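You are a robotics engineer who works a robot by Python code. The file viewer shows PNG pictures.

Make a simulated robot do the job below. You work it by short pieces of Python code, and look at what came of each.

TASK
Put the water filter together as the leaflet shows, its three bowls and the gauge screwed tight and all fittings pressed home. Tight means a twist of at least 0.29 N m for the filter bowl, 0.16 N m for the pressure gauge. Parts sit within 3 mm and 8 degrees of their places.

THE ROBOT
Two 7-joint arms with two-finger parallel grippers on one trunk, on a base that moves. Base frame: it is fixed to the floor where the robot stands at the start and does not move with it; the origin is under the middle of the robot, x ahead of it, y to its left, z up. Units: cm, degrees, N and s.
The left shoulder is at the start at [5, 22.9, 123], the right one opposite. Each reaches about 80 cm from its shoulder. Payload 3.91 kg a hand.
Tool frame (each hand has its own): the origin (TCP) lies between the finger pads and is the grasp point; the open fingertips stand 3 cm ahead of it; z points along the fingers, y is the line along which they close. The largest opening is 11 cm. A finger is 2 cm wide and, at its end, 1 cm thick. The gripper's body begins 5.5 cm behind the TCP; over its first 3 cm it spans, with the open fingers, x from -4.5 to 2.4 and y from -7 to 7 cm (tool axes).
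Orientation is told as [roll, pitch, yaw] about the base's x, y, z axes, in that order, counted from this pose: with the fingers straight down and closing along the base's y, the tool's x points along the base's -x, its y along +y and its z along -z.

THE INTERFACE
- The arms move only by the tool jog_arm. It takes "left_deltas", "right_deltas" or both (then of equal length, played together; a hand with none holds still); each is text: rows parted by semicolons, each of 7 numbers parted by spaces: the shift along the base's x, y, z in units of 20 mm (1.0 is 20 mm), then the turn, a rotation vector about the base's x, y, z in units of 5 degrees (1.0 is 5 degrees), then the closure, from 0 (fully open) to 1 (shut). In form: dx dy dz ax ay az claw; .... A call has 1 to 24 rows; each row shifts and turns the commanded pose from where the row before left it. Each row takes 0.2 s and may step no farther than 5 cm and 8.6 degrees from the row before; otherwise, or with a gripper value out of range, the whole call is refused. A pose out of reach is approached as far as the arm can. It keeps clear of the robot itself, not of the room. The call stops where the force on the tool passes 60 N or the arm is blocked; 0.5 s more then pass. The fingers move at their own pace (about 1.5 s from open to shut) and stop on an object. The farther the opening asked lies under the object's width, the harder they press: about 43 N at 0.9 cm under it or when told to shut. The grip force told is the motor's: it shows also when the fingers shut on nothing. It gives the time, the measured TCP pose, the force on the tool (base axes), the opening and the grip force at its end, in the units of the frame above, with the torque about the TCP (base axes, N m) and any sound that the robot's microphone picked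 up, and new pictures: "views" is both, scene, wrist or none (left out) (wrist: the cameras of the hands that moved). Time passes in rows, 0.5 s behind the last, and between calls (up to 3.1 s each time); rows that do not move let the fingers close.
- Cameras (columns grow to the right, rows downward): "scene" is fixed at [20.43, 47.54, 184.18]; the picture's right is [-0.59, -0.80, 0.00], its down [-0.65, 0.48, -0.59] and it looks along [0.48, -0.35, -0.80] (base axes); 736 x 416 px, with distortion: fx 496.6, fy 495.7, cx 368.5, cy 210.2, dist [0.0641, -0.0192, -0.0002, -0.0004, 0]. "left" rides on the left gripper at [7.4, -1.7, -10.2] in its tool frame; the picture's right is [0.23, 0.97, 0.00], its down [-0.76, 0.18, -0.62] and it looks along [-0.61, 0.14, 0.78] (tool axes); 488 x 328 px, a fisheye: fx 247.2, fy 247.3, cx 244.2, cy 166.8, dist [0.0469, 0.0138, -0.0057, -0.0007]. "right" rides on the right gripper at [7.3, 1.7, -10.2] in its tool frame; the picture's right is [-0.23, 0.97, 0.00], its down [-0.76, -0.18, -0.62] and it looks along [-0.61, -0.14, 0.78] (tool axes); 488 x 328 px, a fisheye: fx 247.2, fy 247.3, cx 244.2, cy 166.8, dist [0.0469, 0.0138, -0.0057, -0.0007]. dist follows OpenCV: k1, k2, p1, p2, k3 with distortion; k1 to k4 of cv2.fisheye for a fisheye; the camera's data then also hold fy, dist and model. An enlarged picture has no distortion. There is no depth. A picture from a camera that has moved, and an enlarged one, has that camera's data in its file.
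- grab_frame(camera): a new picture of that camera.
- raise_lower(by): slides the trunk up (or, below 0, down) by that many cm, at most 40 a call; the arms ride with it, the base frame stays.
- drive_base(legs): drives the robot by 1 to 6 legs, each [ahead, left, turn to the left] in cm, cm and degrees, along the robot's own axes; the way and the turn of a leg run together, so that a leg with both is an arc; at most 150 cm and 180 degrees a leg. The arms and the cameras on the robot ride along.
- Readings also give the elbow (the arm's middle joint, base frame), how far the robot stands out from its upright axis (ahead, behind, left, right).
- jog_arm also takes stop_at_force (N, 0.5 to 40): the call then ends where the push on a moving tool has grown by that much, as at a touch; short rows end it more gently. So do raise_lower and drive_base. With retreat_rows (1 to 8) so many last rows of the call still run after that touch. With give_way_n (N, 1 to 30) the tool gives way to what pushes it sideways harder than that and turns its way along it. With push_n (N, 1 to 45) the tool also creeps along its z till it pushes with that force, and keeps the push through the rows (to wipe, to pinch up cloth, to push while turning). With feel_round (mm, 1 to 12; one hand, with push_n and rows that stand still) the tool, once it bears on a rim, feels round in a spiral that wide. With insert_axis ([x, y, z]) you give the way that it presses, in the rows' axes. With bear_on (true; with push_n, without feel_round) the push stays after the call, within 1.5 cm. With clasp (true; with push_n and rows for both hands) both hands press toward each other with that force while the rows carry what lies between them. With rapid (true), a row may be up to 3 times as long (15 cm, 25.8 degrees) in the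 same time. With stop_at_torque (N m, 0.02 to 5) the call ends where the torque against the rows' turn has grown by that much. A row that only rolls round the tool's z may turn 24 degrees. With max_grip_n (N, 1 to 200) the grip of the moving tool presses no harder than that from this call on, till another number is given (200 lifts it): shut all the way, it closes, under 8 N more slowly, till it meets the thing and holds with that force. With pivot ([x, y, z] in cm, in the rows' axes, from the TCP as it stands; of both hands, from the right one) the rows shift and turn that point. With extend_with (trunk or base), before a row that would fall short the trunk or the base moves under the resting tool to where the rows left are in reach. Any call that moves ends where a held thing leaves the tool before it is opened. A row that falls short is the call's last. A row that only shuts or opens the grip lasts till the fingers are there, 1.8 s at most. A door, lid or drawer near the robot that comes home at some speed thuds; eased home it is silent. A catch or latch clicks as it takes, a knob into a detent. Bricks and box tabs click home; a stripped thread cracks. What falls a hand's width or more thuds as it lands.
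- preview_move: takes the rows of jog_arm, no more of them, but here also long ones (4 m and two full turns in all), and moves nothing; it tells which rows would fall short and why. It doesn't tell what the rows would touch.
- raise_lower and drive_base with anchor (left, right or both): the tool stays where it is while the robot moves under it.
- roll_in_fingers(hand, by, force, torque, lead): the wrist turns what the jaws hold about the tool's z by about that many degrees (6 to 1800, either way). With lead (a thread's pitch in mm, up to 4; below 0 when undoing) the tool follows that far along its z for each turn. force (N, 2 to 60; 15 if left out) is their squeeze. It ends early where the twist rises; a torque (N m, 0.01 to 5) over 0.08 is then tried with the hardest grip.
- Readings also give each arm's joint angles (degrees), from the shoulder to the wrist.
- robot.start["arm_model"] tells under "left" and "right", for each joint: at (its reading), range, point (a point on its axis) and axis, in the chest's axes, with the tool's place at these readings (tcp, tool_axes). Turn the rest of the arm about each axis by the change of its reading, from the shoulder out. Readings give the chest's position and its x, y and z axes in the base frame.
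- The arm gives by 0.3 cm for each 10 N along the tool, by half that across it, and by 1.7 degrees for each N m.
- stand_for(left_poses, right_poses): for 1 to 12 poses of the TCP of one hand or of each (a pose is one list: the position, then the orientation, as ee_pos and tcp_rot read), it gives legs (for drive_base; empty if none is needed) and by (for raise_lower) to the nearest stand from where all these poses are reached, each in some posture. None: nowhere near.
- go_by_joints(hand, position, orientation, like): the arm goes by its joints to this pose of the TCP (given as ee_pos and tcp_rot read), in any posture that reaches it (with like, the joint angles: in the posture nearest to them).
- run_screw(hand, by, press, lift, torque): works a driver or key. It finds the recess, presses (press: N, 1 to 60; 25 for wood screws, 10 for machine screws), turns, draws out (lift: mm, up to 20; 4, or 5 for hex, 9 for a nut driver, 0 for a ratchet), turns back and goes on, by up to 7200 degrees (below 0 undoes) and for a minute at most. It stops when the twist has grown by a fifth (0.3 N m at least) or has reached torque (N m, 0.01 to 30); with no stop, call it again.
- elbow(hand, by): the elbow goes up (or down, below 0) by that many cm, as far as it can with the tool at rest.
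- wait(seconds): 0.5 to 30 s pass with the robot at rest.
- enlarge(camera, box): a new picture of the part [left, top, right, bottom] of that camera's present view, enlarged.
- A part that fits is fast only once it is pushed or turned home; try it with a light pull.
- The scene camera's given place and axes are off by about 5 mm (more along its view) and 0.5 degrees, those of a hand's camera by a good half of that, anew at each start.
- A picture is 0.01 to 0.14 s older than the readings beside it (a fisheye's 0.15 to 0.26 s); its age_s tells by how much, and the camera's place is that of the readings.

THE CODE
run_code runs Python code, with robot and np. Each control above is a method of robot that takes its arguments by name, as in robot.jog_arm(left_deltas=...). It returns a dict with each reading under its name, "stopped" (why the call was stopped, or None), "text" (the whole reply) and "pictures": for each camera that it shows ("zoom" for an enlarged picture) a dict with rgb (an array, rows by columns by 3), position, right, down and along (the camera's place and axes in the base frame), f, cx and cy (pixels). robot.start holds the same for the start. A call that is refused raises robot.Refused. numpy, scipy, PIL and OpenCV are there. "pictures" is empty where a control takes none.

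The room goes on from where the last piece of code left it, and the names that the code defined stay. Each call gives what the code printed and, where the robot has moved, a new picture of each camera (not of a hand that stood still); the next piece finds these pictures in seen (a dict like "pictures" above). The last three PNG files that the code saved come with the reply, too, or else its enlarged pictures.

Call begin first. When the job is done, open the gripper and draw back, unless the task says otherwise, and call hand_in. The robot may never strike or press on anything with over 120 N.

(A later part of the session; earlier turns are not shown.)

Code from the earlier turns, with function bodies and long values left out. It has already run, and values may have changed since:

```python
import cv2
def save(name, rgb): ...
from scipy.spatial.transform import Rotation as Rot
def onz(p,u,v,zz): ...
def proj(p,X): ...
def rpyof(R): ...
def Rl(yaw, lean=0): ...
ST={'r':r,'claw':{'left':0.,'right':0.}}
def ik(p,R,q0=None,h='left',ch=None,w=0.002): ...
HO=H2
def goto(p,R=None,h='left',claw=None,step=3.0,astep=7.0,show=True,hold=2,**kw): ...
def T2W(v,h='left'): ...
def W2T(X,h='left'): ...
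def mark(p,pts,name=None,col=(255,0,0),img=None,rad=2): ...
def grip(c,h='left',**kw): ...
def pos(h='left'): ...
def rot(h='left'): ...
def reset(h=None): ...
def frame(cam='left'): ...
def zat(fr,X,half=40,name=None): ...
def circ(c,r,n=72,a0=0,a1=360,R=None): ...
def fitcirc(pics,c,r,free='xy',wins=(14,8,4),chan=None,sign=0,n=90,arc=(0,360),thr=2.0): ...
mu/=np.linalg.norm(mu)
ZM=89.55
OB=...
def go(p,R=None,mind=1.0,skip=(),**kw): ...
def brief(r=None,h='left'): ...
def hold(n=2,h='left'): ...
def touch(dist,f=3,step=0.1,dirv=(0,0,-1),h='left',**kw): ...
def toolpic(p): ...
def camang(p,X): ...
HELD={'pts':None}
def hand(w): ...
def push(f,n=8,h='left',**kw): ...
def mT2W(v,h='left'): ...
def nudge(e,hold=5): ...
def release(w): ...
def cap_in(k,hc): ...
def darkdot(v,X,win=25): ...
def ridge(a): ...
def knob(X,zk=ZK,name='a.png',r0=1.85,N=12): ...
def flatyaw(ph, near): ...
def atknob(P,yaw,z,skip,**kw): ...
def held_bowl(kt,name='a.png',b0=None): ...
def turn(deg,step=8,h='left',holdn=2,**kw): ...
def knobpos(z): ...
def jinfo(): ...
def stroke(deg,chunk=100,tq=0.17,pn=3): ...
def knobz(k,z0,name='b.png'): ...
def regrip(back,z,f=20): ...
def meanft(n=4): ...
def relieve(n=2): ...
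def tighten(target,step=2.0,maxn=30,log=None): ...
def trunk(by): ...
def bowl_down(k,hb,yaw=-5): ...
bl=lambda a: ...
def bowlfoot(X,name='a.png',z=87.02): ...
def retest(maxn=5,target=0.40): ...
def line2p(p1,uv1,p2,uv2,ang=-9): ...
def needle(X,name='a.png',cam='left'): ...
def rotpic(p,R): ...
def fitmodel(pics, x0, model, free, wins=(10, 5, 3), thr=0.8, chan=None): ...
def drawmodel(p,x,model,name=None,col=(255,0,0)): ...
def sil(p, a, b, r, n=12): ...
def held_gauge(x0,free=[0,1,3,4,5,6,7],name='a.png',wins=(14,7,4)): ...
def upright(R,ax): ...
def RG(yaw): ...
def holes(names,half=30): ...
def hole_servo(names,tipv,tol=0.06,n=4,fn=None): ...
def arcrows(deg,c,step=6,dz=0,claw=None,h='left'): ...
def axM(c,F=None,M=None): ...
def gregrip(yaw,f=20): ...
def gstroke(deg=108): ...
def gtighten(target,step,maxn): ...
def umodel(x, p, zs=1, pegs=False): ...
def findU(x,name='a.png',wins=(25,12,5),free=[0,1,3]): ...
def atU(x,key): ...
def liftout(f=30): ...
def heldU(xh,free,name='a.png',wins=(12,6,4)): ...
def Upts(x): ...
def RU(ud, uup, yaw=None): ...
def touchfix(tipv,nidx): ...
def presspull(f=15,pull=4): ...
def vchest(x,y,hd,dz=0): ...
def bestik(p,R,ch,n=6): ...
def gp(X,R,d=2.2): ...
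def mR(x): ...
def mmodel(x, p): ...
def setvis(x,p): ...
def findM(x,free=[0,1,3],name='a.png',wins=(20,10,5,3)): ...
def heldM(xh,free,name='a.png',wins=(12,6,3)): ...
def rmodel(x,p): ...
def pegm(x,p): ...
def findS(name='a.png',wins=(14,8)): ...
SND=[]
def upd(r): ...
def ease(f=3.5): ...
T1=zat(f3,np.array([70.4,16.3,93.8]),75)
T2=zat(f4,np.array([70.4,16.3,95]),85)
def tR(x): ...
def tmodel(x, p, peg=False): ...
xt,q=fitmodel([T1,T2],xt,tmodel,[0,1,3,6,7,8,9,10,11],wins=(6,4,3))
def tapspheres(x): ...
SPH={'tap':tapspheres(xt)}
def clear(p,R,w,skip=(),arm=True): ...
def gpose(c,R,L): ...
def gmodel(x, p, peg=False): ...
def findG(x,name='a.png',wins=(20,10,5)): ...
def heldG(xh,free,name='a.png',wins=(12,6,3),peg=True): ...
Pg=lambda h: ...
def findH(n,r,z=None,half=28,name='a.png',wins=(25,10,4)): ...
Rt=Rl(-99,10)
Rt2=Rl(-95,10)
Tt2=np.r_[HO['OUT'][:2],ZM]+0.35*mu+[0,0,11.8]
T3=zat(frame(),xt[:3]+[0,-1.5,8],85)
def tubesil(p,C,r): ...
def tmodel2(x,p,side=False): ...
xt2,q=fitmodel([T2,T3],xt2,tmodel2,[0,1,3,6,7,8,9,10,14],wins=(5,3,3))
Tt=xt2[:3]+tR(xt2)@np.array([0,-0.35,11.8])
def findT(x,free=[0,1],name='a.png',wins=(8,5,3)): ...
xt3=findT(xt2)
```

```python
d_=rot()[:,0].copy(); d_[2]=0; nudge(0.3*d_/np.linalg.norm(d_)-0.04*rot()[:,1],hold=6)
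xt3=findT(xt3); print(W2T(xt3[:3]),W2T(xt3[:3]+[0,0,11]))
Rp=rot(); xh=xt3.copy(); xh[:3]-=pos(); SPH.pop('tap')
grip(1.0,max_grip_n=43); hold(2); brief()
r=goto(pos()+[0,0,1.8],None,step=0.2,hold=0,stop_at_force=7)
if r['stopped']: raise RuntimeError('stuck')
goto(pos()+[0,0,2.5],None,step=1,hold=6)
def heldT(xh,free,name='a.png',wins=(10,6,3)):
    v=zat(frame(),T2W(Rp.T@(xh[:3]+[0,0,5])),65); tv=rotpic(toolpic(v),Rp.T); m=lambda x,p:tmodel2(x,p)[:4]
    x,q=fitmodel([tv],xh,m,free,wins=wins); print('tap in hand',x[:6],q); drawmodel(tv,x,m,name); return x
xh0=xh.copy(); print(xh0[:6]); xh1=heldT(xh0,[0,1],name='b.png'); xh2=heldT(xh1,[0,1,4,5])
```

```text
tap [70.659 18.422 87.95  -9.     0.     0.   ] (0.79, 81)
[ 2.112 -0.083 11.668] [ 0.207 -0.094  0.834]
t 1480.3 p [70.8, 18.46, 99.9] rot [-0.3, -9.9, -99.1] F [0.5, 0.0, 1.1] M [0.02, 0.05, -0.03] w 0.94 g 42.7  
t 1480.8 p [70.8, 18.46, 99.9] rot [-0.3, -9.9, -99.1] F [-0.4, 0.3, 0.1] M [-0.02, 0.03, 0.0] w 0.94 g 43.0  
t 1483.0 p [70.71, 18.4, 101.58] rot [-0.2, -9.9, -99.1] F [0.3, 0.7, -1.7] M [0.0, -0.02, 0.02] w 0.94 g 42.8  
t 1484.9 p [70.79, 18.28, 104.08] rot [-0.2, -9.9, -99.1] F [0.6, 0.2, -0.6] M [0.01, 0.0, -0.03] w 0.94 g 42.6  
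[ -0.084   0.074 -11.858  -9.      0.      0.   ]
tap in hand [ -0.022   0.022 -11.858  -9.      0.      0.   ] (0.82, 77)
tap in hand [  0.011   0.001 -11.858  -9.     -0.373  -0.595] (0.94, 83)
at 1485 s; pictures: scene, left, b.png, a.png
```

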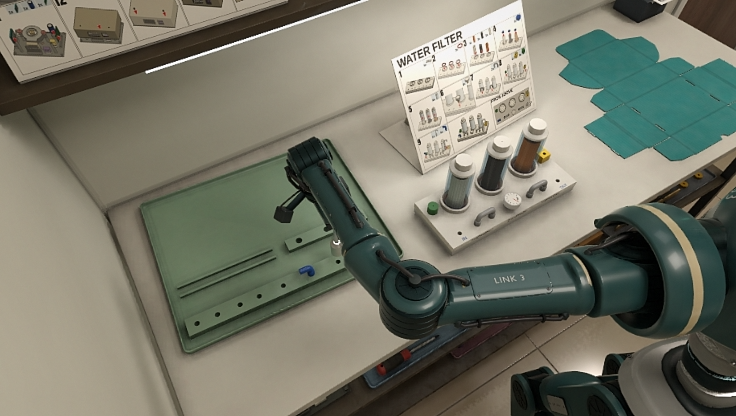

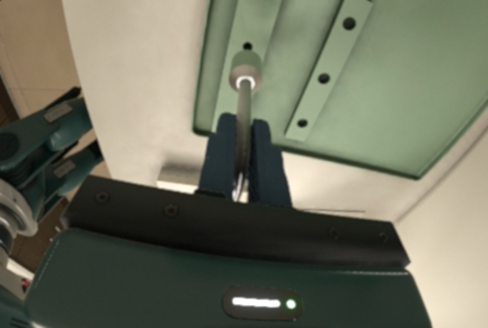

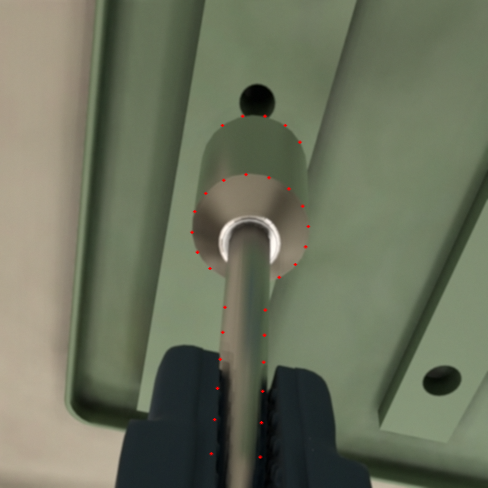

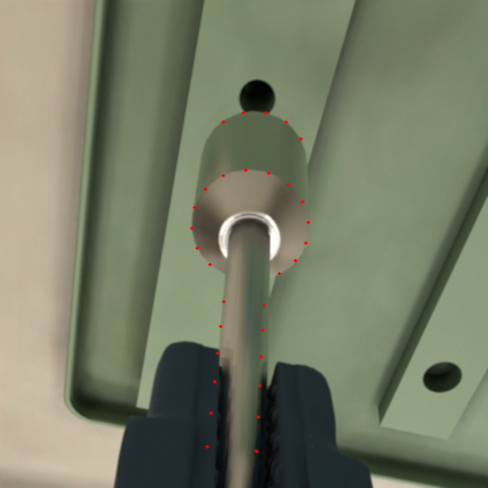

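```python
xh=xh1.copy(); xh[:2]=(xh1[:2]+xh2[:2])/2
tup=Rp.T@np.array([0,0,1.]); tfoot=Rp.T@xh[:3]; ttip=tfoot-1.3*tup
X=np.array([70.75,18.38,87.97]); v=zat(frame(),X,25); x,q=fitcirc([v],X,0.52,'xy',sign=1,wins=(25,10,4),n=40,arc=(-40,220)); print('rack hole',x,q,'tip',T2W(ttip))
HELD['pts']=np.vstack([circ(tfoot+tup*z,1.4,8,R=Rp.T) for z in(0,3.3)]+[ttip]+[tfoot+tup*z for z in (5,7,9)]+[tfoot+Rp.T@tR(xh)@np.array([0,-5.0,z]) for z in(10,13)])
Rput=Rot.from_euler('z',-95-rpyof(Rp)[2],degrees=True).as_matrix()@Rp; print(rpyof(Rput),Rput@tup,ttip)
Ho=np.r_[HO['OUT'][:2],ZM]; Pt=lambda h:np.r_[Ho[:2],ZM+h]-Rput@ttip
for p,R in [((68,16,107),Rp),((59,9,107),Rput),((54,-2,108),Rput),((52.5,-15,108),Rput),((51,-30,107),Rput),((52,-38,107),Rput)]:
    go(np.array(p,float),R,mind=2,show=False)
go(Pt(4.0),Rput,mind=2,hold=6); jinfo()
def findH2(n,r=0.52,arc=(0,360),name='a.png',wins=(25,10,4)):
    X=np.r_[HO[n][:2],ZM+0.02]; v=zat(frame(),X,25); x,q=fitcirc([v],X,r,'xy',sign=1,wins=wins,n=40,arc=arc); print(n,x[:2],x[:2]-X[:2],q); mark(v,circ(x[:3],r,16),name,rad=1); return x[:3]
X=findH2('OUT',arc=(-30,210)); print(X-T2W(ttip)); heldT(xh,[0,1],name='b.png');
```

```text
rack hole [70.671 18.43  87.97   0.52 ] (0.82, 40) tip [70.718 18.394 90.971]
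[ -0.061  -9.969 -95.   ] [0. 0. 1.] [ 2.288  0.007 12.957]
t 1495.1 p [57.01, -37.49, 106.89] rot [-0.2, -10.0, -95.2] F [-0.8, 0.8, -0.7] M [0.02, -0.02, 0.01] w 0.94 g 43.5  
[76.3, 23.7, -67.1, 96.2, 79.1, -98.2, -1.5] ["left joints allow a turn about the tool's z of: [170.0, -180.0]"]
OUT [ 57.067 -37.56 ] [ 0.076 -0.034] (1.0, 40)
[ 0.09  -0.065 -4.052]
tap in hand [ -0.009   0.018 -11.858  -9.      0.      0.   ] (0.79, 77)
at 1495 s; pictures: scene, left, a.png, b.png
```

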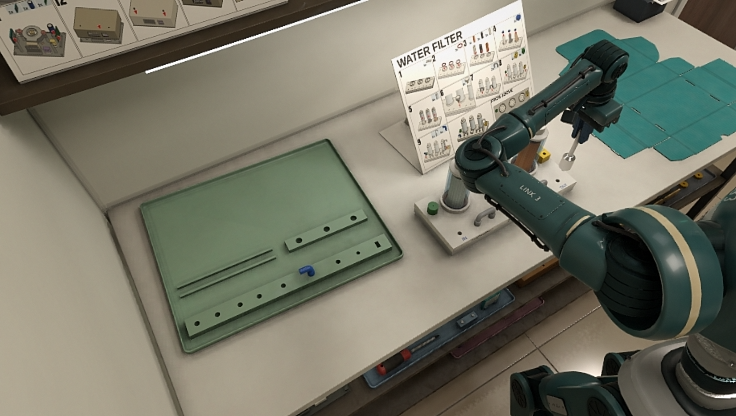

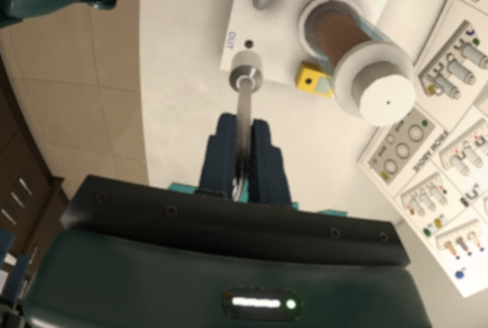

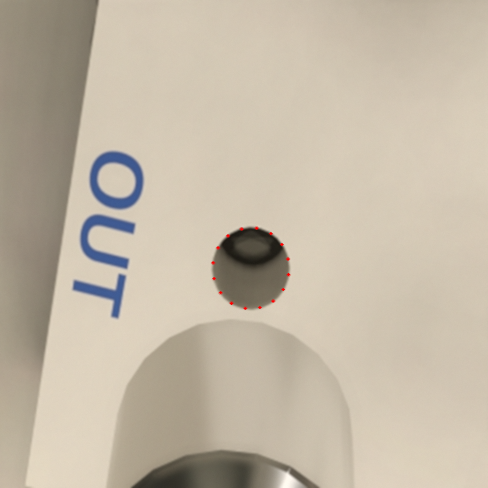

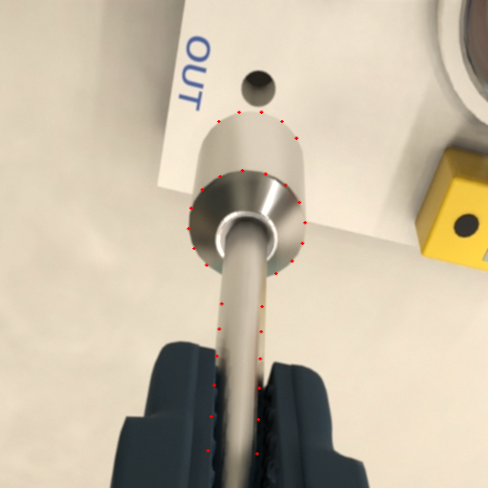

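```python
Ho=np.array([57.04,-37.55,ZM])
goto(Pt(3.0),Rput,step=0.5,hold=6,stop_at_force=3)
X=findH2('OUT',arc=(0,180),wins=(20,8,4)); e=X-T2W(ttip); print(e)
if np.linalg.norm(e[:2])>0.06: nudge([e[0]*0.75,e[1]*0.75,0])
goto(pos()+[0,0,-2.2],None,step=0.4,hold=5,stop_at_force=3); print(T2W(ttip)-Ho)
fs=frame('scene'); v=zat(fs,Ho+[0,0,5],30); save('b.png',v['rgb'])
```

```text
t 1497.1 p [57.2, -37.62, 105.73] rot [-0.2, -10.0, -95.2] F [-0.2, -1.4, -1.6] M [0.02, -0.06, 0.0] w 0.94 g 42.9  
OUT [ 56.962 -37.493] [-0.029  0.033] (1.0, 40)
[-0.096  0.086 -2.988]
t 1500.8 p [57.14, -37.71, 103.4] rot [-0.2, -10.0, -95.2] F [-0.5, -0.3, -1.3] M [0.04, -0.01, 0.01] w 0.94 g 43.0  
[-0.03   0.022  0.779]
at 1501 s; pictures: scene, left, a.png, b.png
```

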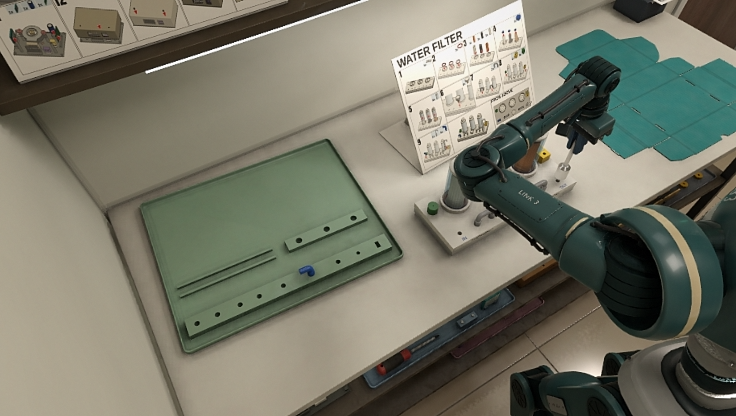

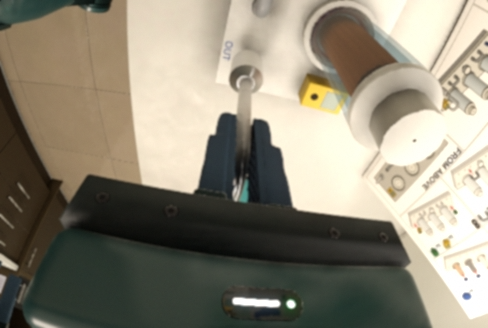

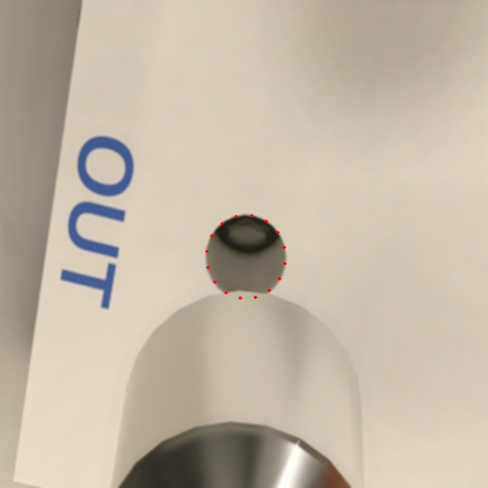

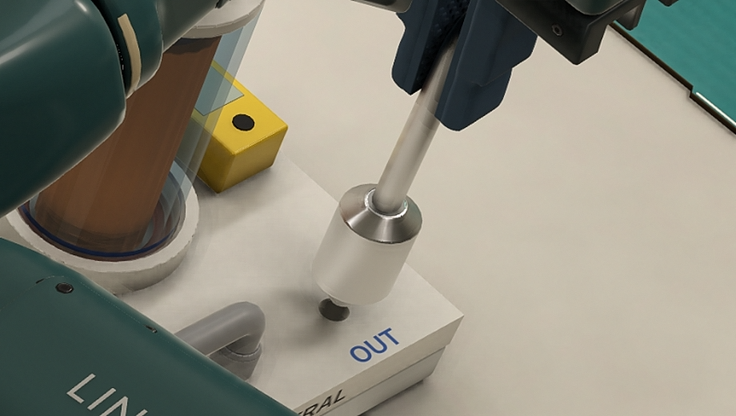

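```python
r=touch(2.4,f=4,step=0.1); print(mT2W(tfoot)-[0,0,ZM]); fs=frame('scene'); v=zat(fs,Ho+[0,0,5],30); save('b.png',v['rgb'])
```

```text
t 1503.5 p [56.99, -37.56, 102.7] rot [-0.2, -9.9, -95.2] F [-1.0, 0.5, 0.4] M [0.07, -0.04, 0.02] w 0.94 g 43.0 STOP: stopped in row 11 (left hand): the force on the tool changed by as much as was asked; the commanded pose now lies on the row's line, as far along as t 
[ 56.957 -37.532   1.292]
at 1504 s; pictures: scene, left, b.png
```

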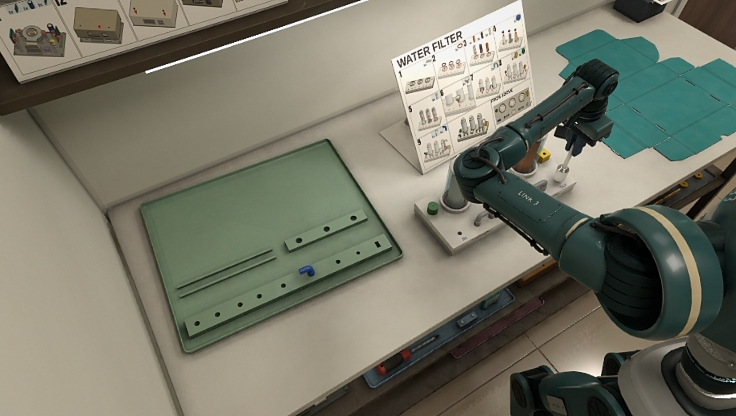

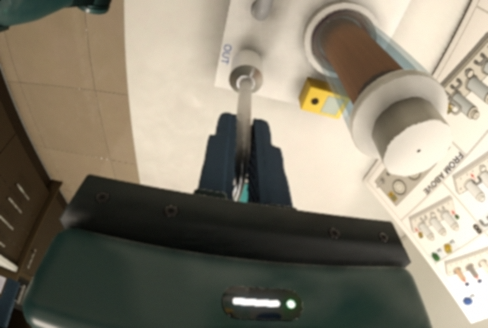

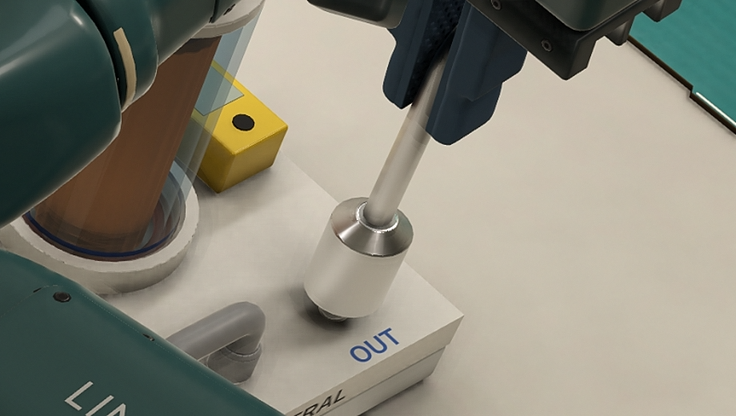

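```python
v=zat(fs,Ho+[0,0,0.8],9); 
print(v['rgb'].shape); save('a.png',cv2.resize(v['rgb'][58:358,218:518].astype(np.uint8),None,fx=2.4,fy=2.4,interpolation=cv2.INTER_CUBIC))
u0=np.array(proj(v,Ho)); print(u0,[np.array(proj(v,Ho+d))-u0 for d in np.eye(3)*0.1])
print(ST['r']['text'][:600])
```

```text
(416, 736, 3)
[367.013 247.106] [array([-5.018, -3.975]), array([-4.327,  2.946]), array([ 1.955, -4.179])]
t: 1503.5
left_ee_pos: [56.99, -37.56, 102.7]
left_tcp_rot: [-0.2, -9.9, -95.2]
left_ft_force: [-1.0, 0.5, 0.4]
left_moment: [0.07, -0.04, 0.02]
left_width: 0.94
left_gripper_force: 43.0
left_joint angles: [72.1, 24.1, -69.4, 95.8, 75.3, -94.3, -2.8]
left_elbow: [56.67, -4.88, 114.51]
right_ee_pos: [27.86, -58.16, 112.0]
right_tcp_rot: [0.1, -0.1, -25.5]
right_ft_force: [-0.5, 0.0, -0.3]
right_moment: [0.02, 0.0, 0.03]
right_width: 11.01
right_gripper_force: 0.0
right_joint angles: [98.6, 74.1, -79.3, 136.9, -74.3, 101.0, -115.3]
right_elbow: [3.76, -75.2, 124.88]
left joints allow a turn abou
at 1504 s; pictures: a.png
```

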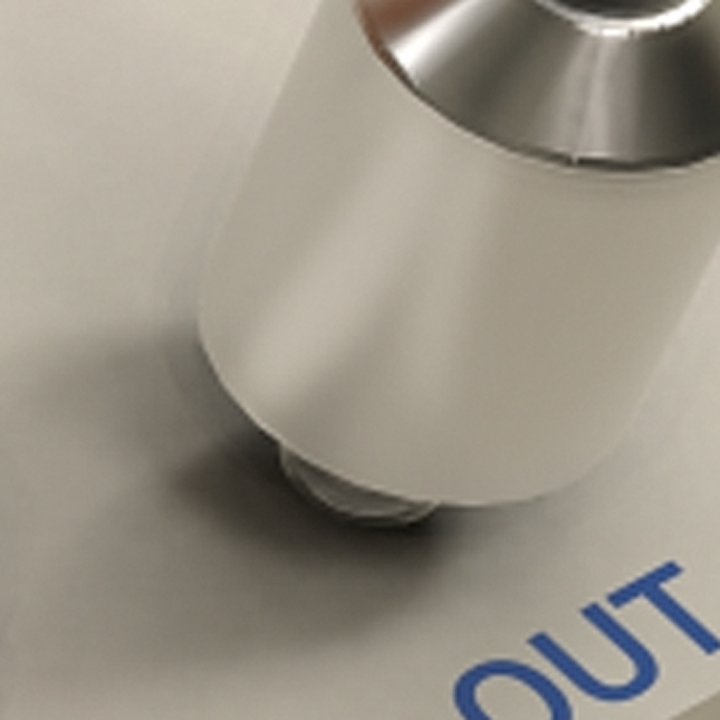

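```python
nudge([-0.04,0.03,0.0],hold=4)
r=touch(1.7,f=7,step=0.08); print(mT2W(tfoot)-[0,0,ZM]); fs=frame('scene'); v=zat(fs,Ho+[0,0,5],30); save('b.png',v['rgb'])
```

```text
SOUND 1508.8 heard: snap
t 1508.8 p [56.96, -37.56, 101.55] rot [-0.1, -10.0, -95.2] F [0.7, 1.6, 0.5] M [0.02, -0.06, 0.0] w 0.94 g 43.5 STOP: stopped in row 18 (left hand): the force on the tool changed by as much as was asked; the commanded pose now lies on the row's line, as far along as t ['heard: snap']
[ 56.945 -37.554   0.142]
at 1509 s; pictures: scene, left, b.png
```

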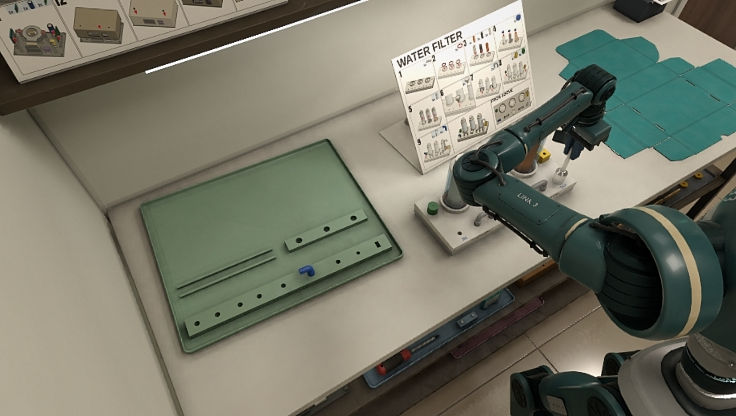

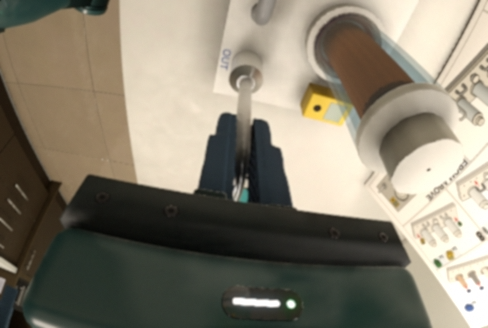

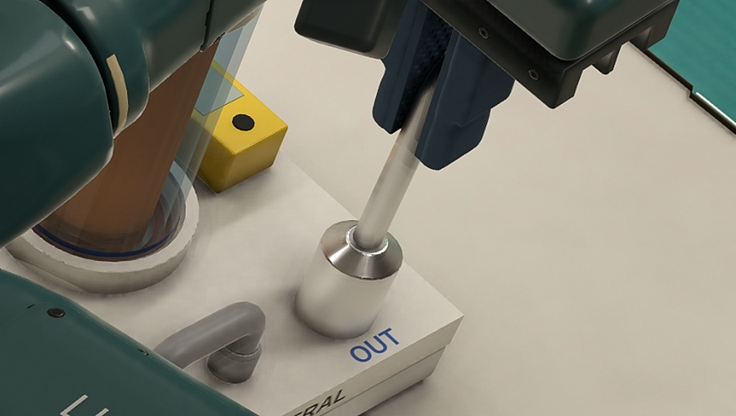

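```python
r=push(10,n=8,insert_axis=[0,0,-1]); ease(); print(mT2W(tfoot)-[0,0,ZM]); release(3.6); reset()
goto(pos()+[0,0,7.5],None,step=0.8,hold=6,stop_at_force=4)
xtM=xt2.copy(); xtM[:4]=[56.98,-37.54,ZM,-5]; SPH['tapM']=tapspheres(xtM)
xtM=findT(xtM,free=[0,1]); print(SND)
```

```text
t 1510.5 p [56.95, -37.56, 101.55] rot [0.0, -10.0, -95.1] F [2.6, 1.0, 9.3] M [0.17, 0.01, -0.03] w 0.94 g 42.0  
t 1511.4 p [56.95, -37.56, 101.55] rot [0.0, -10.0, -95.1] F [3.1, -0.2, 4.6] M [0.05, -0.02, -0.01] w 0.94 g 43.3  
[ 56.956 -37.556   0.142]
t 1512.8 p [56.96, -37.55, 101.55] rot [-0.1, -10.0, -95.0] F [-0.2, -0.5, 0.4] M [0.02, -0.04, 0.0] w 3.64 g 0.1  
t 1517.5 p [56.74, -37.65, 108.88] rot [-0.1, -10.0, -95.1] F [0.3, 0.3, 0.5] M [0.02, -0.02, 0.0] w 3.64 g 0.1  
tap [ 57.005 -37.572  89.55   -5.      0.      0.   ] (0.66, 103)
[(1459.5, 'heard: snap'), (1508.8, 'heard: snap')]
at 1518 s; pictures: scene, left, a.png
```

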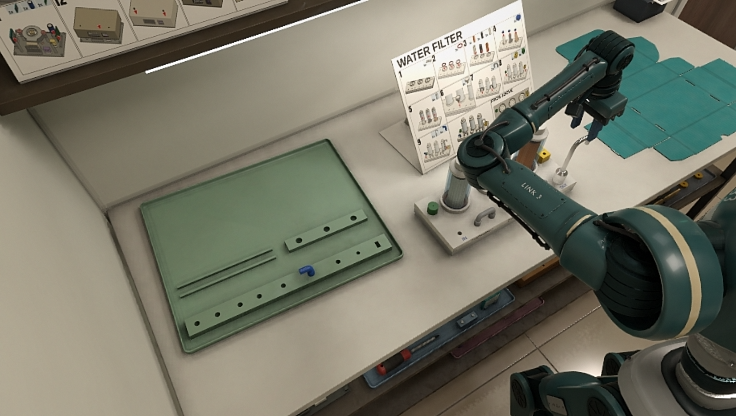

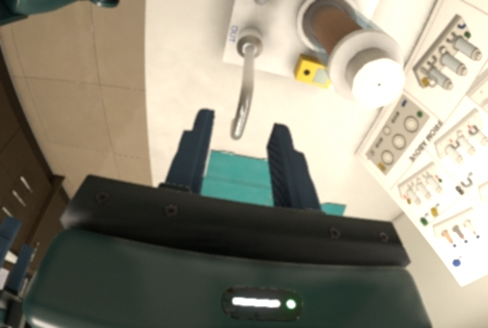

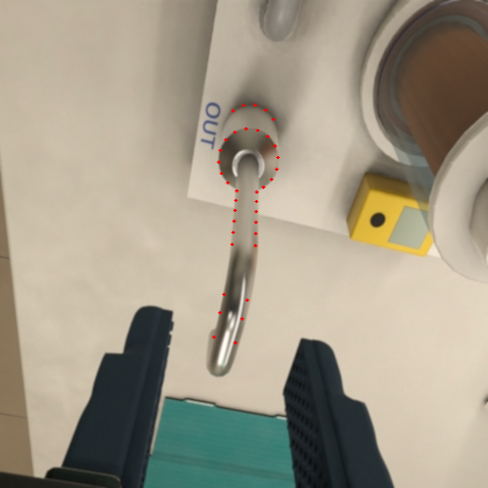

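```python
for p,R in [((52,-34,108.5),Rl(-95,10)),((52,-15,106),Rl(-80,10)),((55,0,104),Rl(-50,12)),((61,16,101),Rl(-20,18))]:
    go(np.array(p,float),R,mind=2,show=False)
go(np.array([66,26.,95]),Rl(-9,22),hold=6,claw=1-7/11); jinfo()
E1=zat(frame(),np.array([71.8,25.8,89.5]),42); save('a.png',E1['rgb'])
fs=frame('scene'); E0=zat(fs,np.array([71.8,25.8,89.5]),15); save('b.png',E0['rgb'])
```

```text
t 1526.6 p [66.0, 25.78, 94.87] rot [0.1, -22.0, -9.2] F [-0.5, -0.2, -0.2] M [-0.02, -0.01, 0.01] w 7.03 g 0.0  
[60.8, 110.2, -91.6, 92.3, 102.3, -38.7, -6.1] ["left joints allow a turn about the tool's z of: [160.0, -180.0]"]
at 1527 s; pictures: scene, left, a.png, b.png
```

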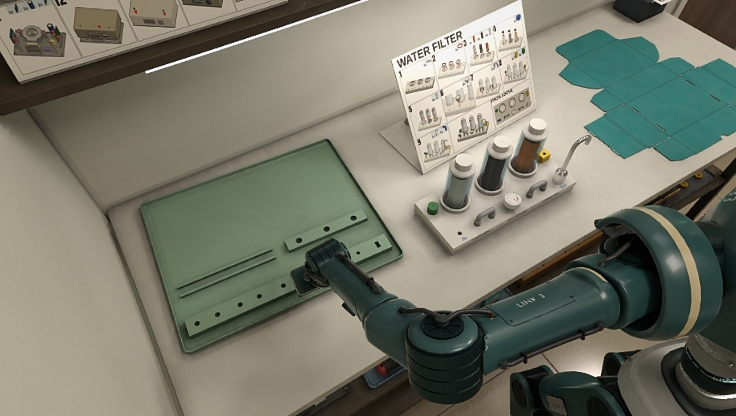

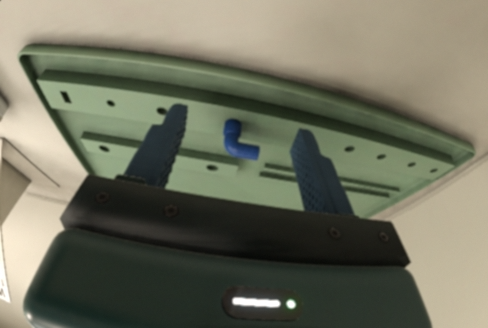

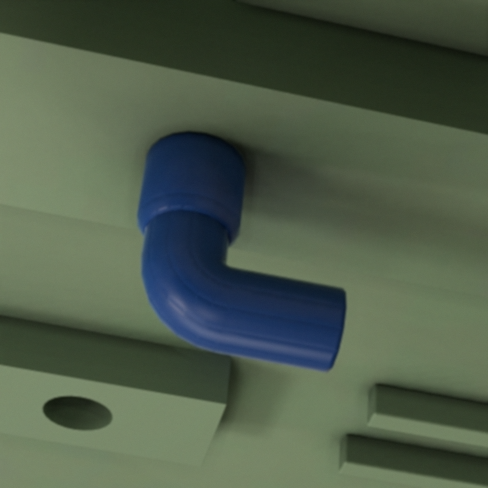

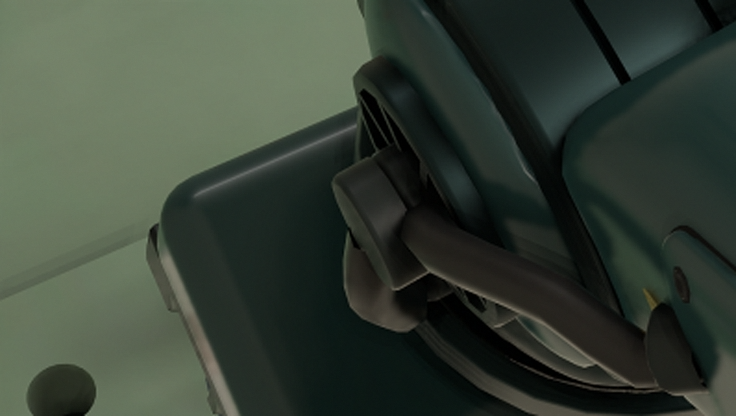

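```python
def emodel(x,p,peg=False):
    # foot, yaw (arm along local +y), tilts, 6 collar r, 7 collar h, 8 tube r, 9 axis height, 10 arm length, 11 bend radius, 12 peg length, 13 peg r
    R=tR(x); W=lambda *a:x[:3]+R@np.array(a,float); a=camang(p,x[:3])-x[3]; b=x[11]
    L=[circ(W(0,0,0.03),x[6]-0.02,14,a-60,a+60,R=R)]+sil(p,W(0,0,0.15),W(0,0,x[7]-0.3),x[6],8)
    L+=sil(p,W(0,b+0.2,x[9]),W(0,x[10]-0.15,x[9]),x[8],12)
    Re=R@np.array([[1,0,0],[0,0,1],[0,-1,0.]])
    if p.get('side'):
        L.append(circ(W(0,0,x[7]),x[8]+0.02,10,a-55,a+55,R=R))
        th=np.radians(np.linspace(0,80,10)); C=np.array([W(0,b-b*np.cos(t),x[9]-b+b*np.sin(t)) for t in th]); S=tubesil(p,C,x[8])
        L.append(max(S,key=lambda s:np.linalg.norm(s[5]-W(0,b,x[9]-b))))
        L.append(circ(W(0,x[10],x[9]),x[8]-0.02,10,-30,50,R=Re))
    else: L.append(circ(W(0,x[10],x[9]),x[8]-0.02,24,R=Re))
    if peg: L+=sil(p,W(0,0,-x[12]+0.5),W(0,0,-x[12]+0.08),x[13],6)+[circ(W(0,0,-x[12]),x[13]-0.03,10,a-50,a+50,R=R)]
    return L
E1['side']=True
f0=onz(E1,192,132,87.97); print(f0)
xe=np.array([f0[0]+0.78,f0[1]-0.05,87.97,-9,0,0,0.787,1.36,0.59,2.8,2.7,0.9,1.25,0.46])
xe,q=fitmodel([E1],xe,emodel,[0,1,9,10],wins=(20,10,6)); xe,q=fitmodel([E1],xe,emodel,[0,1,7,9,10,11],wins=(5,3)); print(xe,q); drawmodel(E1,xe,emodel,'b.png')
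OB['elbow']=(xe[0]+0.15,xe[1]+1,1.9,91.5)
Re=Rl(-99,20)
def epose(c,R,yaw):
    ay=Rot.from_euler('z',yaw,degrees=True).apply([0,1,0]); return np.array(c,float)+0.55*ay+[0,0,1.9]-3*R[:,2]
Te=epose(xe[:3],Re,-9); Te2=epose(np.r_[HO['IN'][:2],ZM],Rl(-95,20),-5)
print(Te,ik(Te,Re)[:2],Te2,clear(Te2,Rl(-95,20),3.2),ik(Te2,Rl(-95,20))[:2])
go(np.array([68,24,99.]),Rl(-45,20),mind=2,show=False,claw=1-3.2/11)
go(Te+[0,0,5],Re,mind=2,show=False); go(Te+[0,0,3],Re,hold=6,step=1); jinfo()
E2=zat(frame(),xe[:3]+[0,1,1.6],42); drawmodel(E2,xe,emodel,'a.png');
```

```text
[70.969 24.819 87.97 ]
[71.673 24.889 87.97  -9.     0.     0.     0.787  1.397  0.59   2.652  2.602  0.664  1.25   0.46 ] (0.93, 75)
[71.92  26.446 92.689] (array([  60.575,   76.569,  -81.053,   32.143,  120.699,  -84.702, -123.742]), np.float64(0.0072494254242012005)) [59.749 -6.15  94.269] [('fing-s0', 3.1), ('motor-c0', 3.1), ('body-c0', 3.2)] (array([ 67.179,  86.385, -86.884, 116.807,  93.854, -57.944, -43.724]), np.float64(0.0005883429107915981))
t 1532.2 p [72.0, 26.45, 95.63] rot [0.2, -20.0, -99.1] F [-0.5, 0.1, 0.2] M [0.01, 0.04, 0.0] w 3.24 g 0.0  
[66.8, 79.6, -84.0, 36.0, 119.0, -86.7, -121.3] ["left joints allow a turn about the tool's z of: [50.0, -290.0]"]
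at 1532 s; pictures: scene, left, b.png, a.png
```

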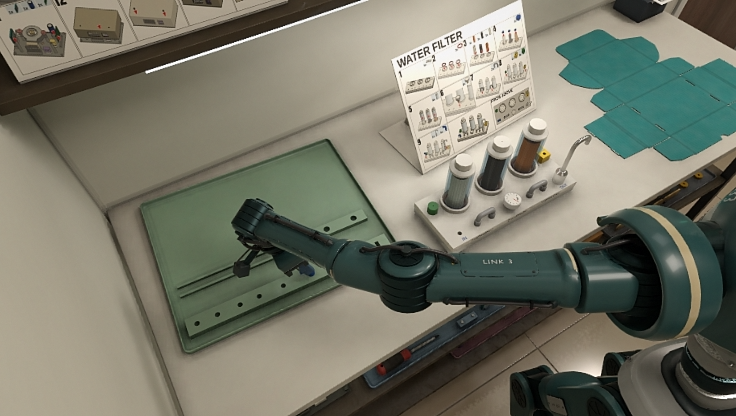

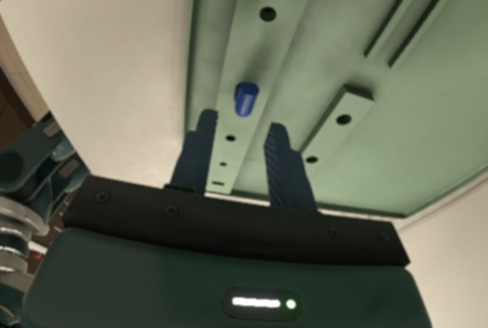

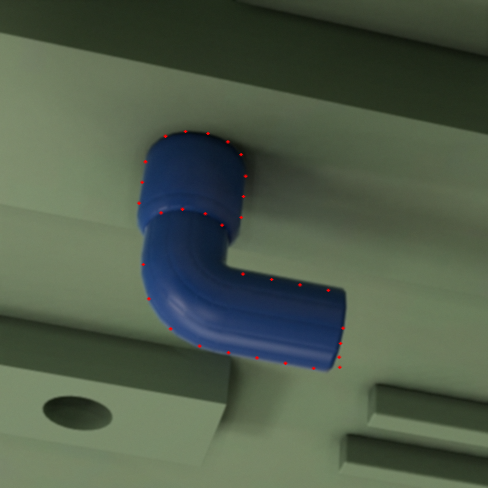

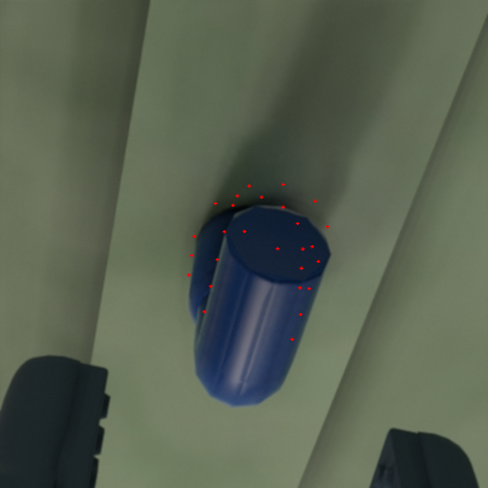

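```python
def emodel2(x,p):
    if p.get('side'): return emodel(x,p)
    R=tR(x); W=lambda *a:x[:3]+R@np.array(a,float); b=x[11]; Re_=R@np.array([[1,0,0],[0,0,1],[0,-1,0.]])
    L=sil(p,W(0,b+0.1,x[9]),W(0,x[10]-0.15,x[9]),x[8],12)+[circ(W(0,x[10],x[9]),x[8]-0.02,30,R=Re_)]
    S=sil(p,W(0,0,0.15),W(0,0,x[7]-0.3),x[6],8); L.append(min(S,key=lambda s:proj(p,s[3])[0]))
    return L
xe1=xe.copy(); xe1[9]=2.75; xe1[10]=2.5
xe1,q=fitmodel([E1,E2],xe1,emodel2,[0,1,9,10],wins=(15,10,6)); xe1,q=fitmodel([E1,E2],xe1,emodel2,[0,1,2,3,7,8,9,10,11],wins=(5,4,3)); print(xe1,q); drawmodel(E1,xe1,emodel2,'b.png'); drawmodel(E2,xe1,emodel2,'a.png');
```

```text
[71.723 24.887 87.927 -9.374  0.     0.     0.787  1.446  0.641  2.639  2.184  0.758  1.25   0.46 ] (0.87, 142)
at 1532 s; pictures: b.png, a.png
```

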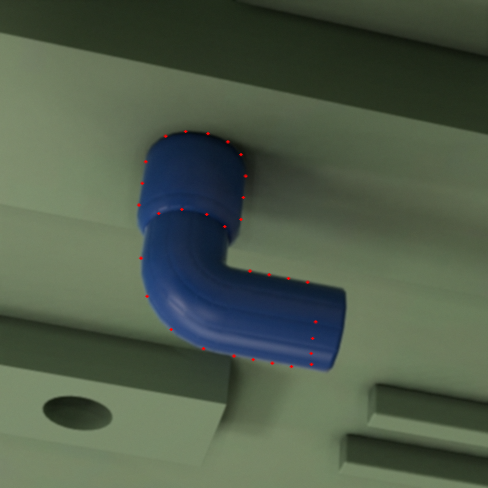

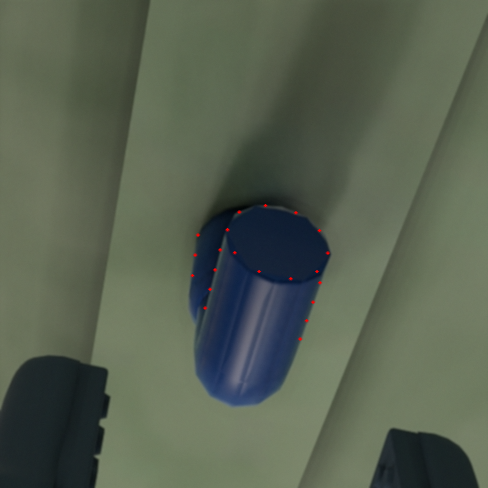

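```python
def emodel2(x,p):
    if p.get('side'): return emodel(x,p)
    R=tR(x); W=lambda *a:x[:3]+R@np.array(a,float); b=x[11]; Re_=R@np.array([[1,0,0],[0,0,1],[0,-1,0.]])
    L=sil(p,W(0,b+0.1,x[9]),W(0,x[10]-0.15,x[9]),x[8],12)+[circ(W(0,x[10],x[9]),x[8]-0.02,30,R=Re_)]
    S=sil(p,W(0,0,0.15),W(0,0,x[7]-0.3),x[6],8); L.append(min(S,key=lambda s:proj(p,s[3])[0]))
    L.append(circ(W(0,0,0.03),x[6]-0.02,8,105,165,R=R))
    # the bend's far outline: a sphere at the point of the bend whose tangent lies along the view
    v=R.T@(p['position']-W(0,0.3,x[9])); t=np.arctan2(v[1],v[2]); c=W(0,b-b*np.cos(t),x[9]-b+b*np.sin(t)); n=p['position']-c; n/=np.linalg.norm(n)
    e1=R[:,0]-n*(n@R[:,0]); e1/=np.linalg.norm(e1); e2=np.cross(n,e1); e2*=np.sign(e2[2])
    L.append(np.array([c+x[8]*(np.cos(a)*e1+np.sin(a)*e2) for a in np.radians(np.linspace(45,135,12))]))
    return L
xs_=xe.copy(); xs_[8]=0.62; xs_,q=fitmodel([E1],xs_,emodel2,[0,1,7,8,9,10,11],wins=(5,3)); print('side',xs_,q)
xr=xs_.copy(); xr[1]-=0.3; xr,q=fitmodel([E2],xr,emodel2,[0,1],wins=(15,8,5)); print(xr[:4],q); xr,q=fitmodel([E2],xr,emodel2,[0,1,2,3],wins=(6,4,3)); print(xr[:4],q); drawmodel(E2,xr,emodel2,'a.png')
xr2,q=fitmodel([E2],xr,emodel2,[0,1,3,9,10],wins=(6,4,3)); print(xr2,q); drawmodel(E2,xr2,emodel2,'b.png')
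for X in [(70.72,18.40,87.97),(69.96,13.46,87.97)]:
    v=zat(frame(),np.array(X),25); print(fitcirc([v],X,0.52 if X[1]>15 else 0.42,'xy',sign=1,wins=(25,10,4),n=40))
```

```text
side [71.672 24.891 87.97  -9.     0.     0.     0.787  1.428  0.625  2.625  2.609  0.693  1.25   0.46 ] (0.94, 86)
[71.678 24.508 87.97  -9.   ] (0.56, 62)
[71.696 24.722 88.247 -8.162] (0.89, 62)
[71.707 24.849 88.247 -8.31   0.     0.     0.787  1.428  0.625  2.64   2.488  0.693  1.25   0.46 ] (0.91, 64)
(array([70.656, 18.288, 87.97 ,  0.52 ]), (1.0, 40))
(array([69.856, 13.381, 87.97 ,  0.42 ]), (1.0, 40))
at 1532 s; pictures: a.png, b.png
```

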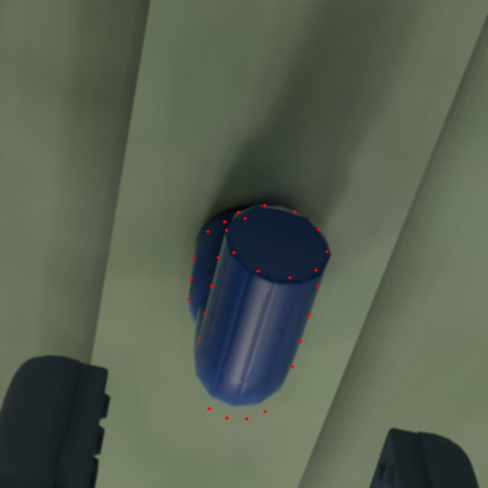

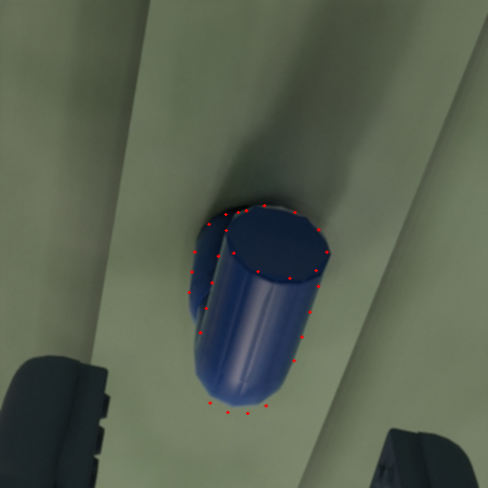

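```python
_em=emodel
def emodel(x,p,peg=False):
    L=_em(x,p,peg)
    if p.get('side'):
        R=tR(x); Re_=R@np.array([[1,0,0],[0,0,1],[0,-1,0.]]); c=x[:3]+R@np.array([0,x[10],x[9]]); v=Re_.T@(p['position']-c); a=np.degrees(np.arctan2(v[1],v[0]))
        L[7]=circ(c,x[8]-0.03,10,a-50,a+50,R=Re_)
    return L
xe1=xs_.copy(); xe1[10]=2.38
xe1,q=fitmodel([E1,E2],xe1,emodel2,[0,1,2,3,7,8,9,10,11],wins=(10,6,4,3)); print(xe1,q); drawmodel(E1,xe1,emodel2,'b.png'); drawmodel(E2,xe1,emodel2,'a.png')
xr,q=fitmodel([E2],xe1,emodel2,[0,1],wins=(6,4,3)); print(xr[:4],q)
```

```text
[71.716 24.888 87.934 -9.793  0.     0.     0.787  1.439  0.636  2.626  2.383  0.736  1.25   0.46 ] (0.87, 153)
[71.713 24.855 87.934 -9.793] (0.92, 61)
at 1532 s; pictures: b.png, a.png
```

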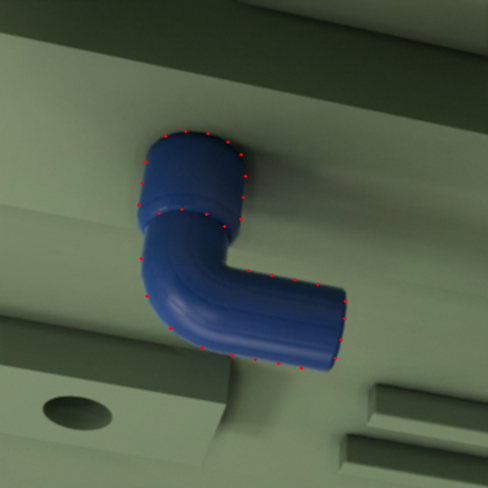

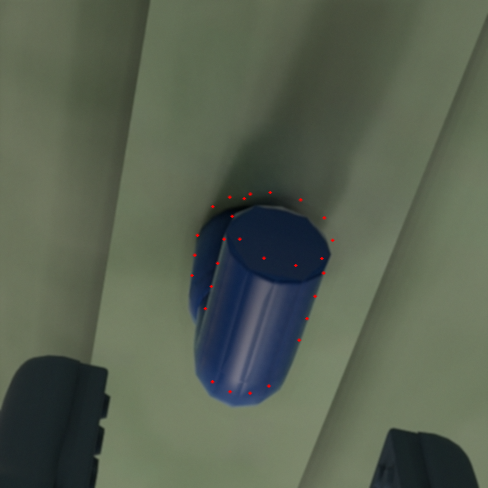

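```python
xr=xe1.copy(); xr[1]-=0.21; xr[0]-=0.03; xr[3]=-9; xr,q=fitmodel([E2],xr,emodel2,[0,1,3],wins=(6,4,3)); print(xr[:4],q); drawmodel(E2,xr,emodel2,'b.png')
Te=epose(np.r_[xr[0],(xr[1]+xe1[1])/2,88.0],Re,-9)
goto(Te+[0,0,0.5],Re,step=0.6,hold=2,stop_at_force=3)
goto(Te,Re,step=0.25,hold=6,stop_at_force=3)
def findE(x,free=[0,1],name='a.png',wins=(16,8,4)):
    v=zat(frame(),x[:3]+[0,1,1.8],45); best=None
    for dy in(-0.2,0,0.2):
        x0=x.copy(); x0[1]+=dy; x2,q=fitmodel([v],x0,emodel2,free,wins=wins)
        if best is None or q[0]*q[1]>best[1][0]*best[1][1]: best=(x2,q)
    print('elbow',best[0][:6],best[1]); drawmodel(v,best[0],emodel2,name); return best[0]
for i in range(3):
    xr=findE(xr); c=W2T(xr[:3]+tR(xr)@np.array([0,0.8,xr[9]])); print('in tool',c,W2T(xr[:3]+[0,0,1.44]))
    if abs(c[1])<0.06: break
    nudge(rot()[:,1]*c[1]*0.8)
```

```text
[71.696 24.663 87.934 -9.149] (0.82, 74)
t 1533.8 p [71.98, 26.35, 93.19] rot [0.2, -20.0, -99.0] F [-0.2, 0.4, -0.3] M [0.01, 0.01, -0.01] w 3.24 g 0.0  
t 1535.6 p [71.95, 26.19, 92.6] rot [0.2, -20.0, -99.1] F [0.9, -0.3, 0.5] M [0.0, -0.01, 0.0] w 3.24 g 0.0  
elbow [71.742 24.817 87.934 -9.149  0.     0.   ] (0.83, 78)
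in tool [0.072 0.038 2.233] [-0.274  0.036  3.621]
at 1536 s; pictures: scene, left, b.png, a.png
```

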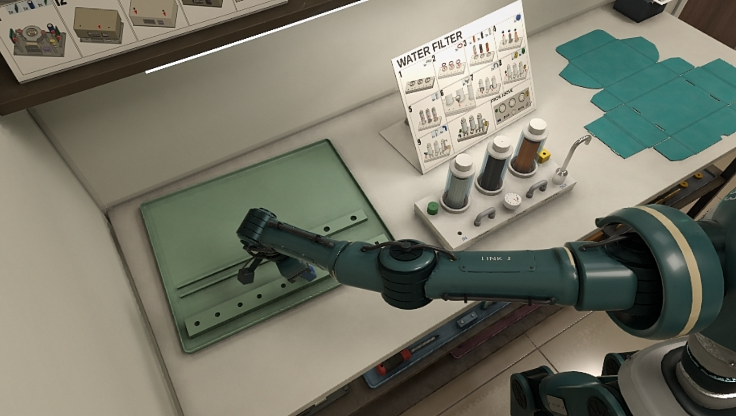

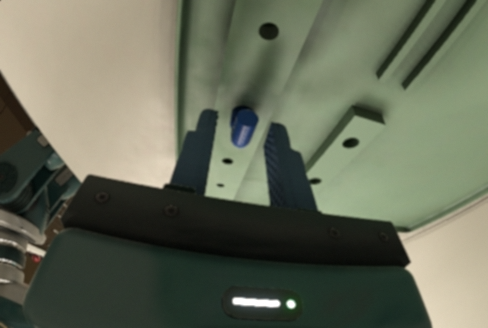

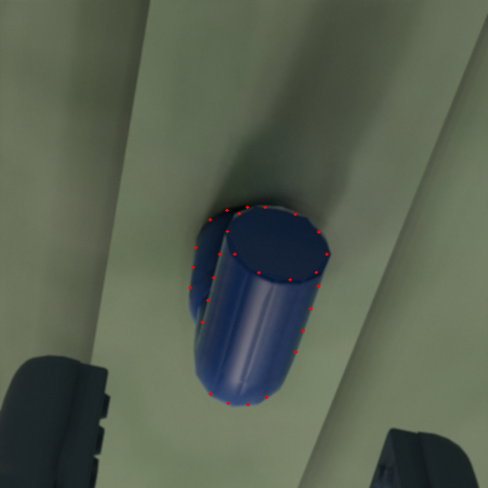

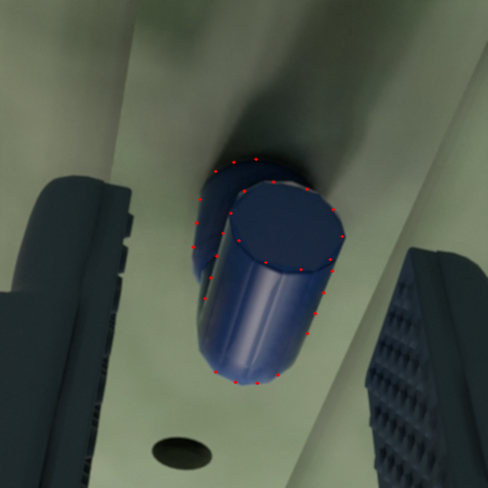

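```python
nudge([0,0,-0.3],hold=6); xr=findE(xr); print(W2T(xr[:3]+[0,0,1.44]))
Rp=rot(); xh=xr.copy(); xh[:3]-=pos(); OB.pop('elbow')
grip(1.0,max_grip_n=43); hold(2); brief()
r=goto(pos()+[0,0,1.8],None,step=0.2,hold=0,stop_at_force=7)
if r['stopped']: raise RuntimeError('stuck')
goto(pos()+[0,0,1.5],None,step=1,hold=6)
def emodel3(x,p):
    R=tR(x); W=lambda *a:x[:3]+R@np.array(a,float); a=camang(p,x[:3])-x[3]
    return emodel2(x,p)+[circ(W(0,0,-x[12]),x[13]-0.03,12,a-60,a+60,R=R)]+sil(p,W(0,0,-x[12]+0.4),W(0,0,-x[12]+0.08),x[13],5)
def heldE(xh,free,name='a.png',wins=(10,6,3)):
    v=zat(frame(),T2W(Rp.T@(xh[:3]+[0,0.5,0.8])),45); tv=rotpic(toolpic(v),Rp.T)
    x,q=fitmodel([tv],xh,emodel3,free,wins=wins); print('elbow in hand',x[:6],x[12:],q); drawmodel(tv,x,emodel3,name); return x
xh0=xh.copy(); print(xh0[:6]); xh1=heldE(xh0,[0,1,12],name='b.png'); xh2=heldE(xh1,[0,1,3,4,5,12])
```

```text
elbow [71.723 24.793 87.934 -9.149  0.     0.   ] (0.82, 78)
[-0.382  0.035  3.357]
t 1538.1 p [71.9, 26.25, 92.42] rot [0.2, -20.0, -99.1] F [-0.3, -0.6, -0.2] M [0.01, -0.03, 0.03] w 1.16 g 42.3  
t 1538.6 p [71.9, 26.25, 92.42] rot [0.2, -20.0, -99.1] F [0.1, -0.8, -0.5] M [-0.01, 0.03, 0.02] w 1.16 g 43.6  
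t 1540.7 p [72.04, 26.36, 94.05] rot [0.3, -20.0, -99.1] F [0.4, 0.2, -0.8] M [0.03, -0.01, 0.01] w 1.16 g 42.8  
t 1542.7 p [71.99, 26.32, 95.73] rot [0.2, -20.0, -99.1] F [0.4, -0.1, 0.0] M [0.02, -0.03, 0.0] w 1.16 g 43.0  
[-0.198 -1.495 -4.464 -9.149  0.     0.   ]
elbow in hand [-0.203 -1.488 -4.464 -9.149  0.     0.   ] [1.188 0.46 ] (0.78, 89)
elbow in hand [-0.194 -1.454 -4.464 -8.337  0.545  0.511] [1.14 0.46] (0.76, 92)
at 1543 s; pictures: scene, left, b.png, a.png
```

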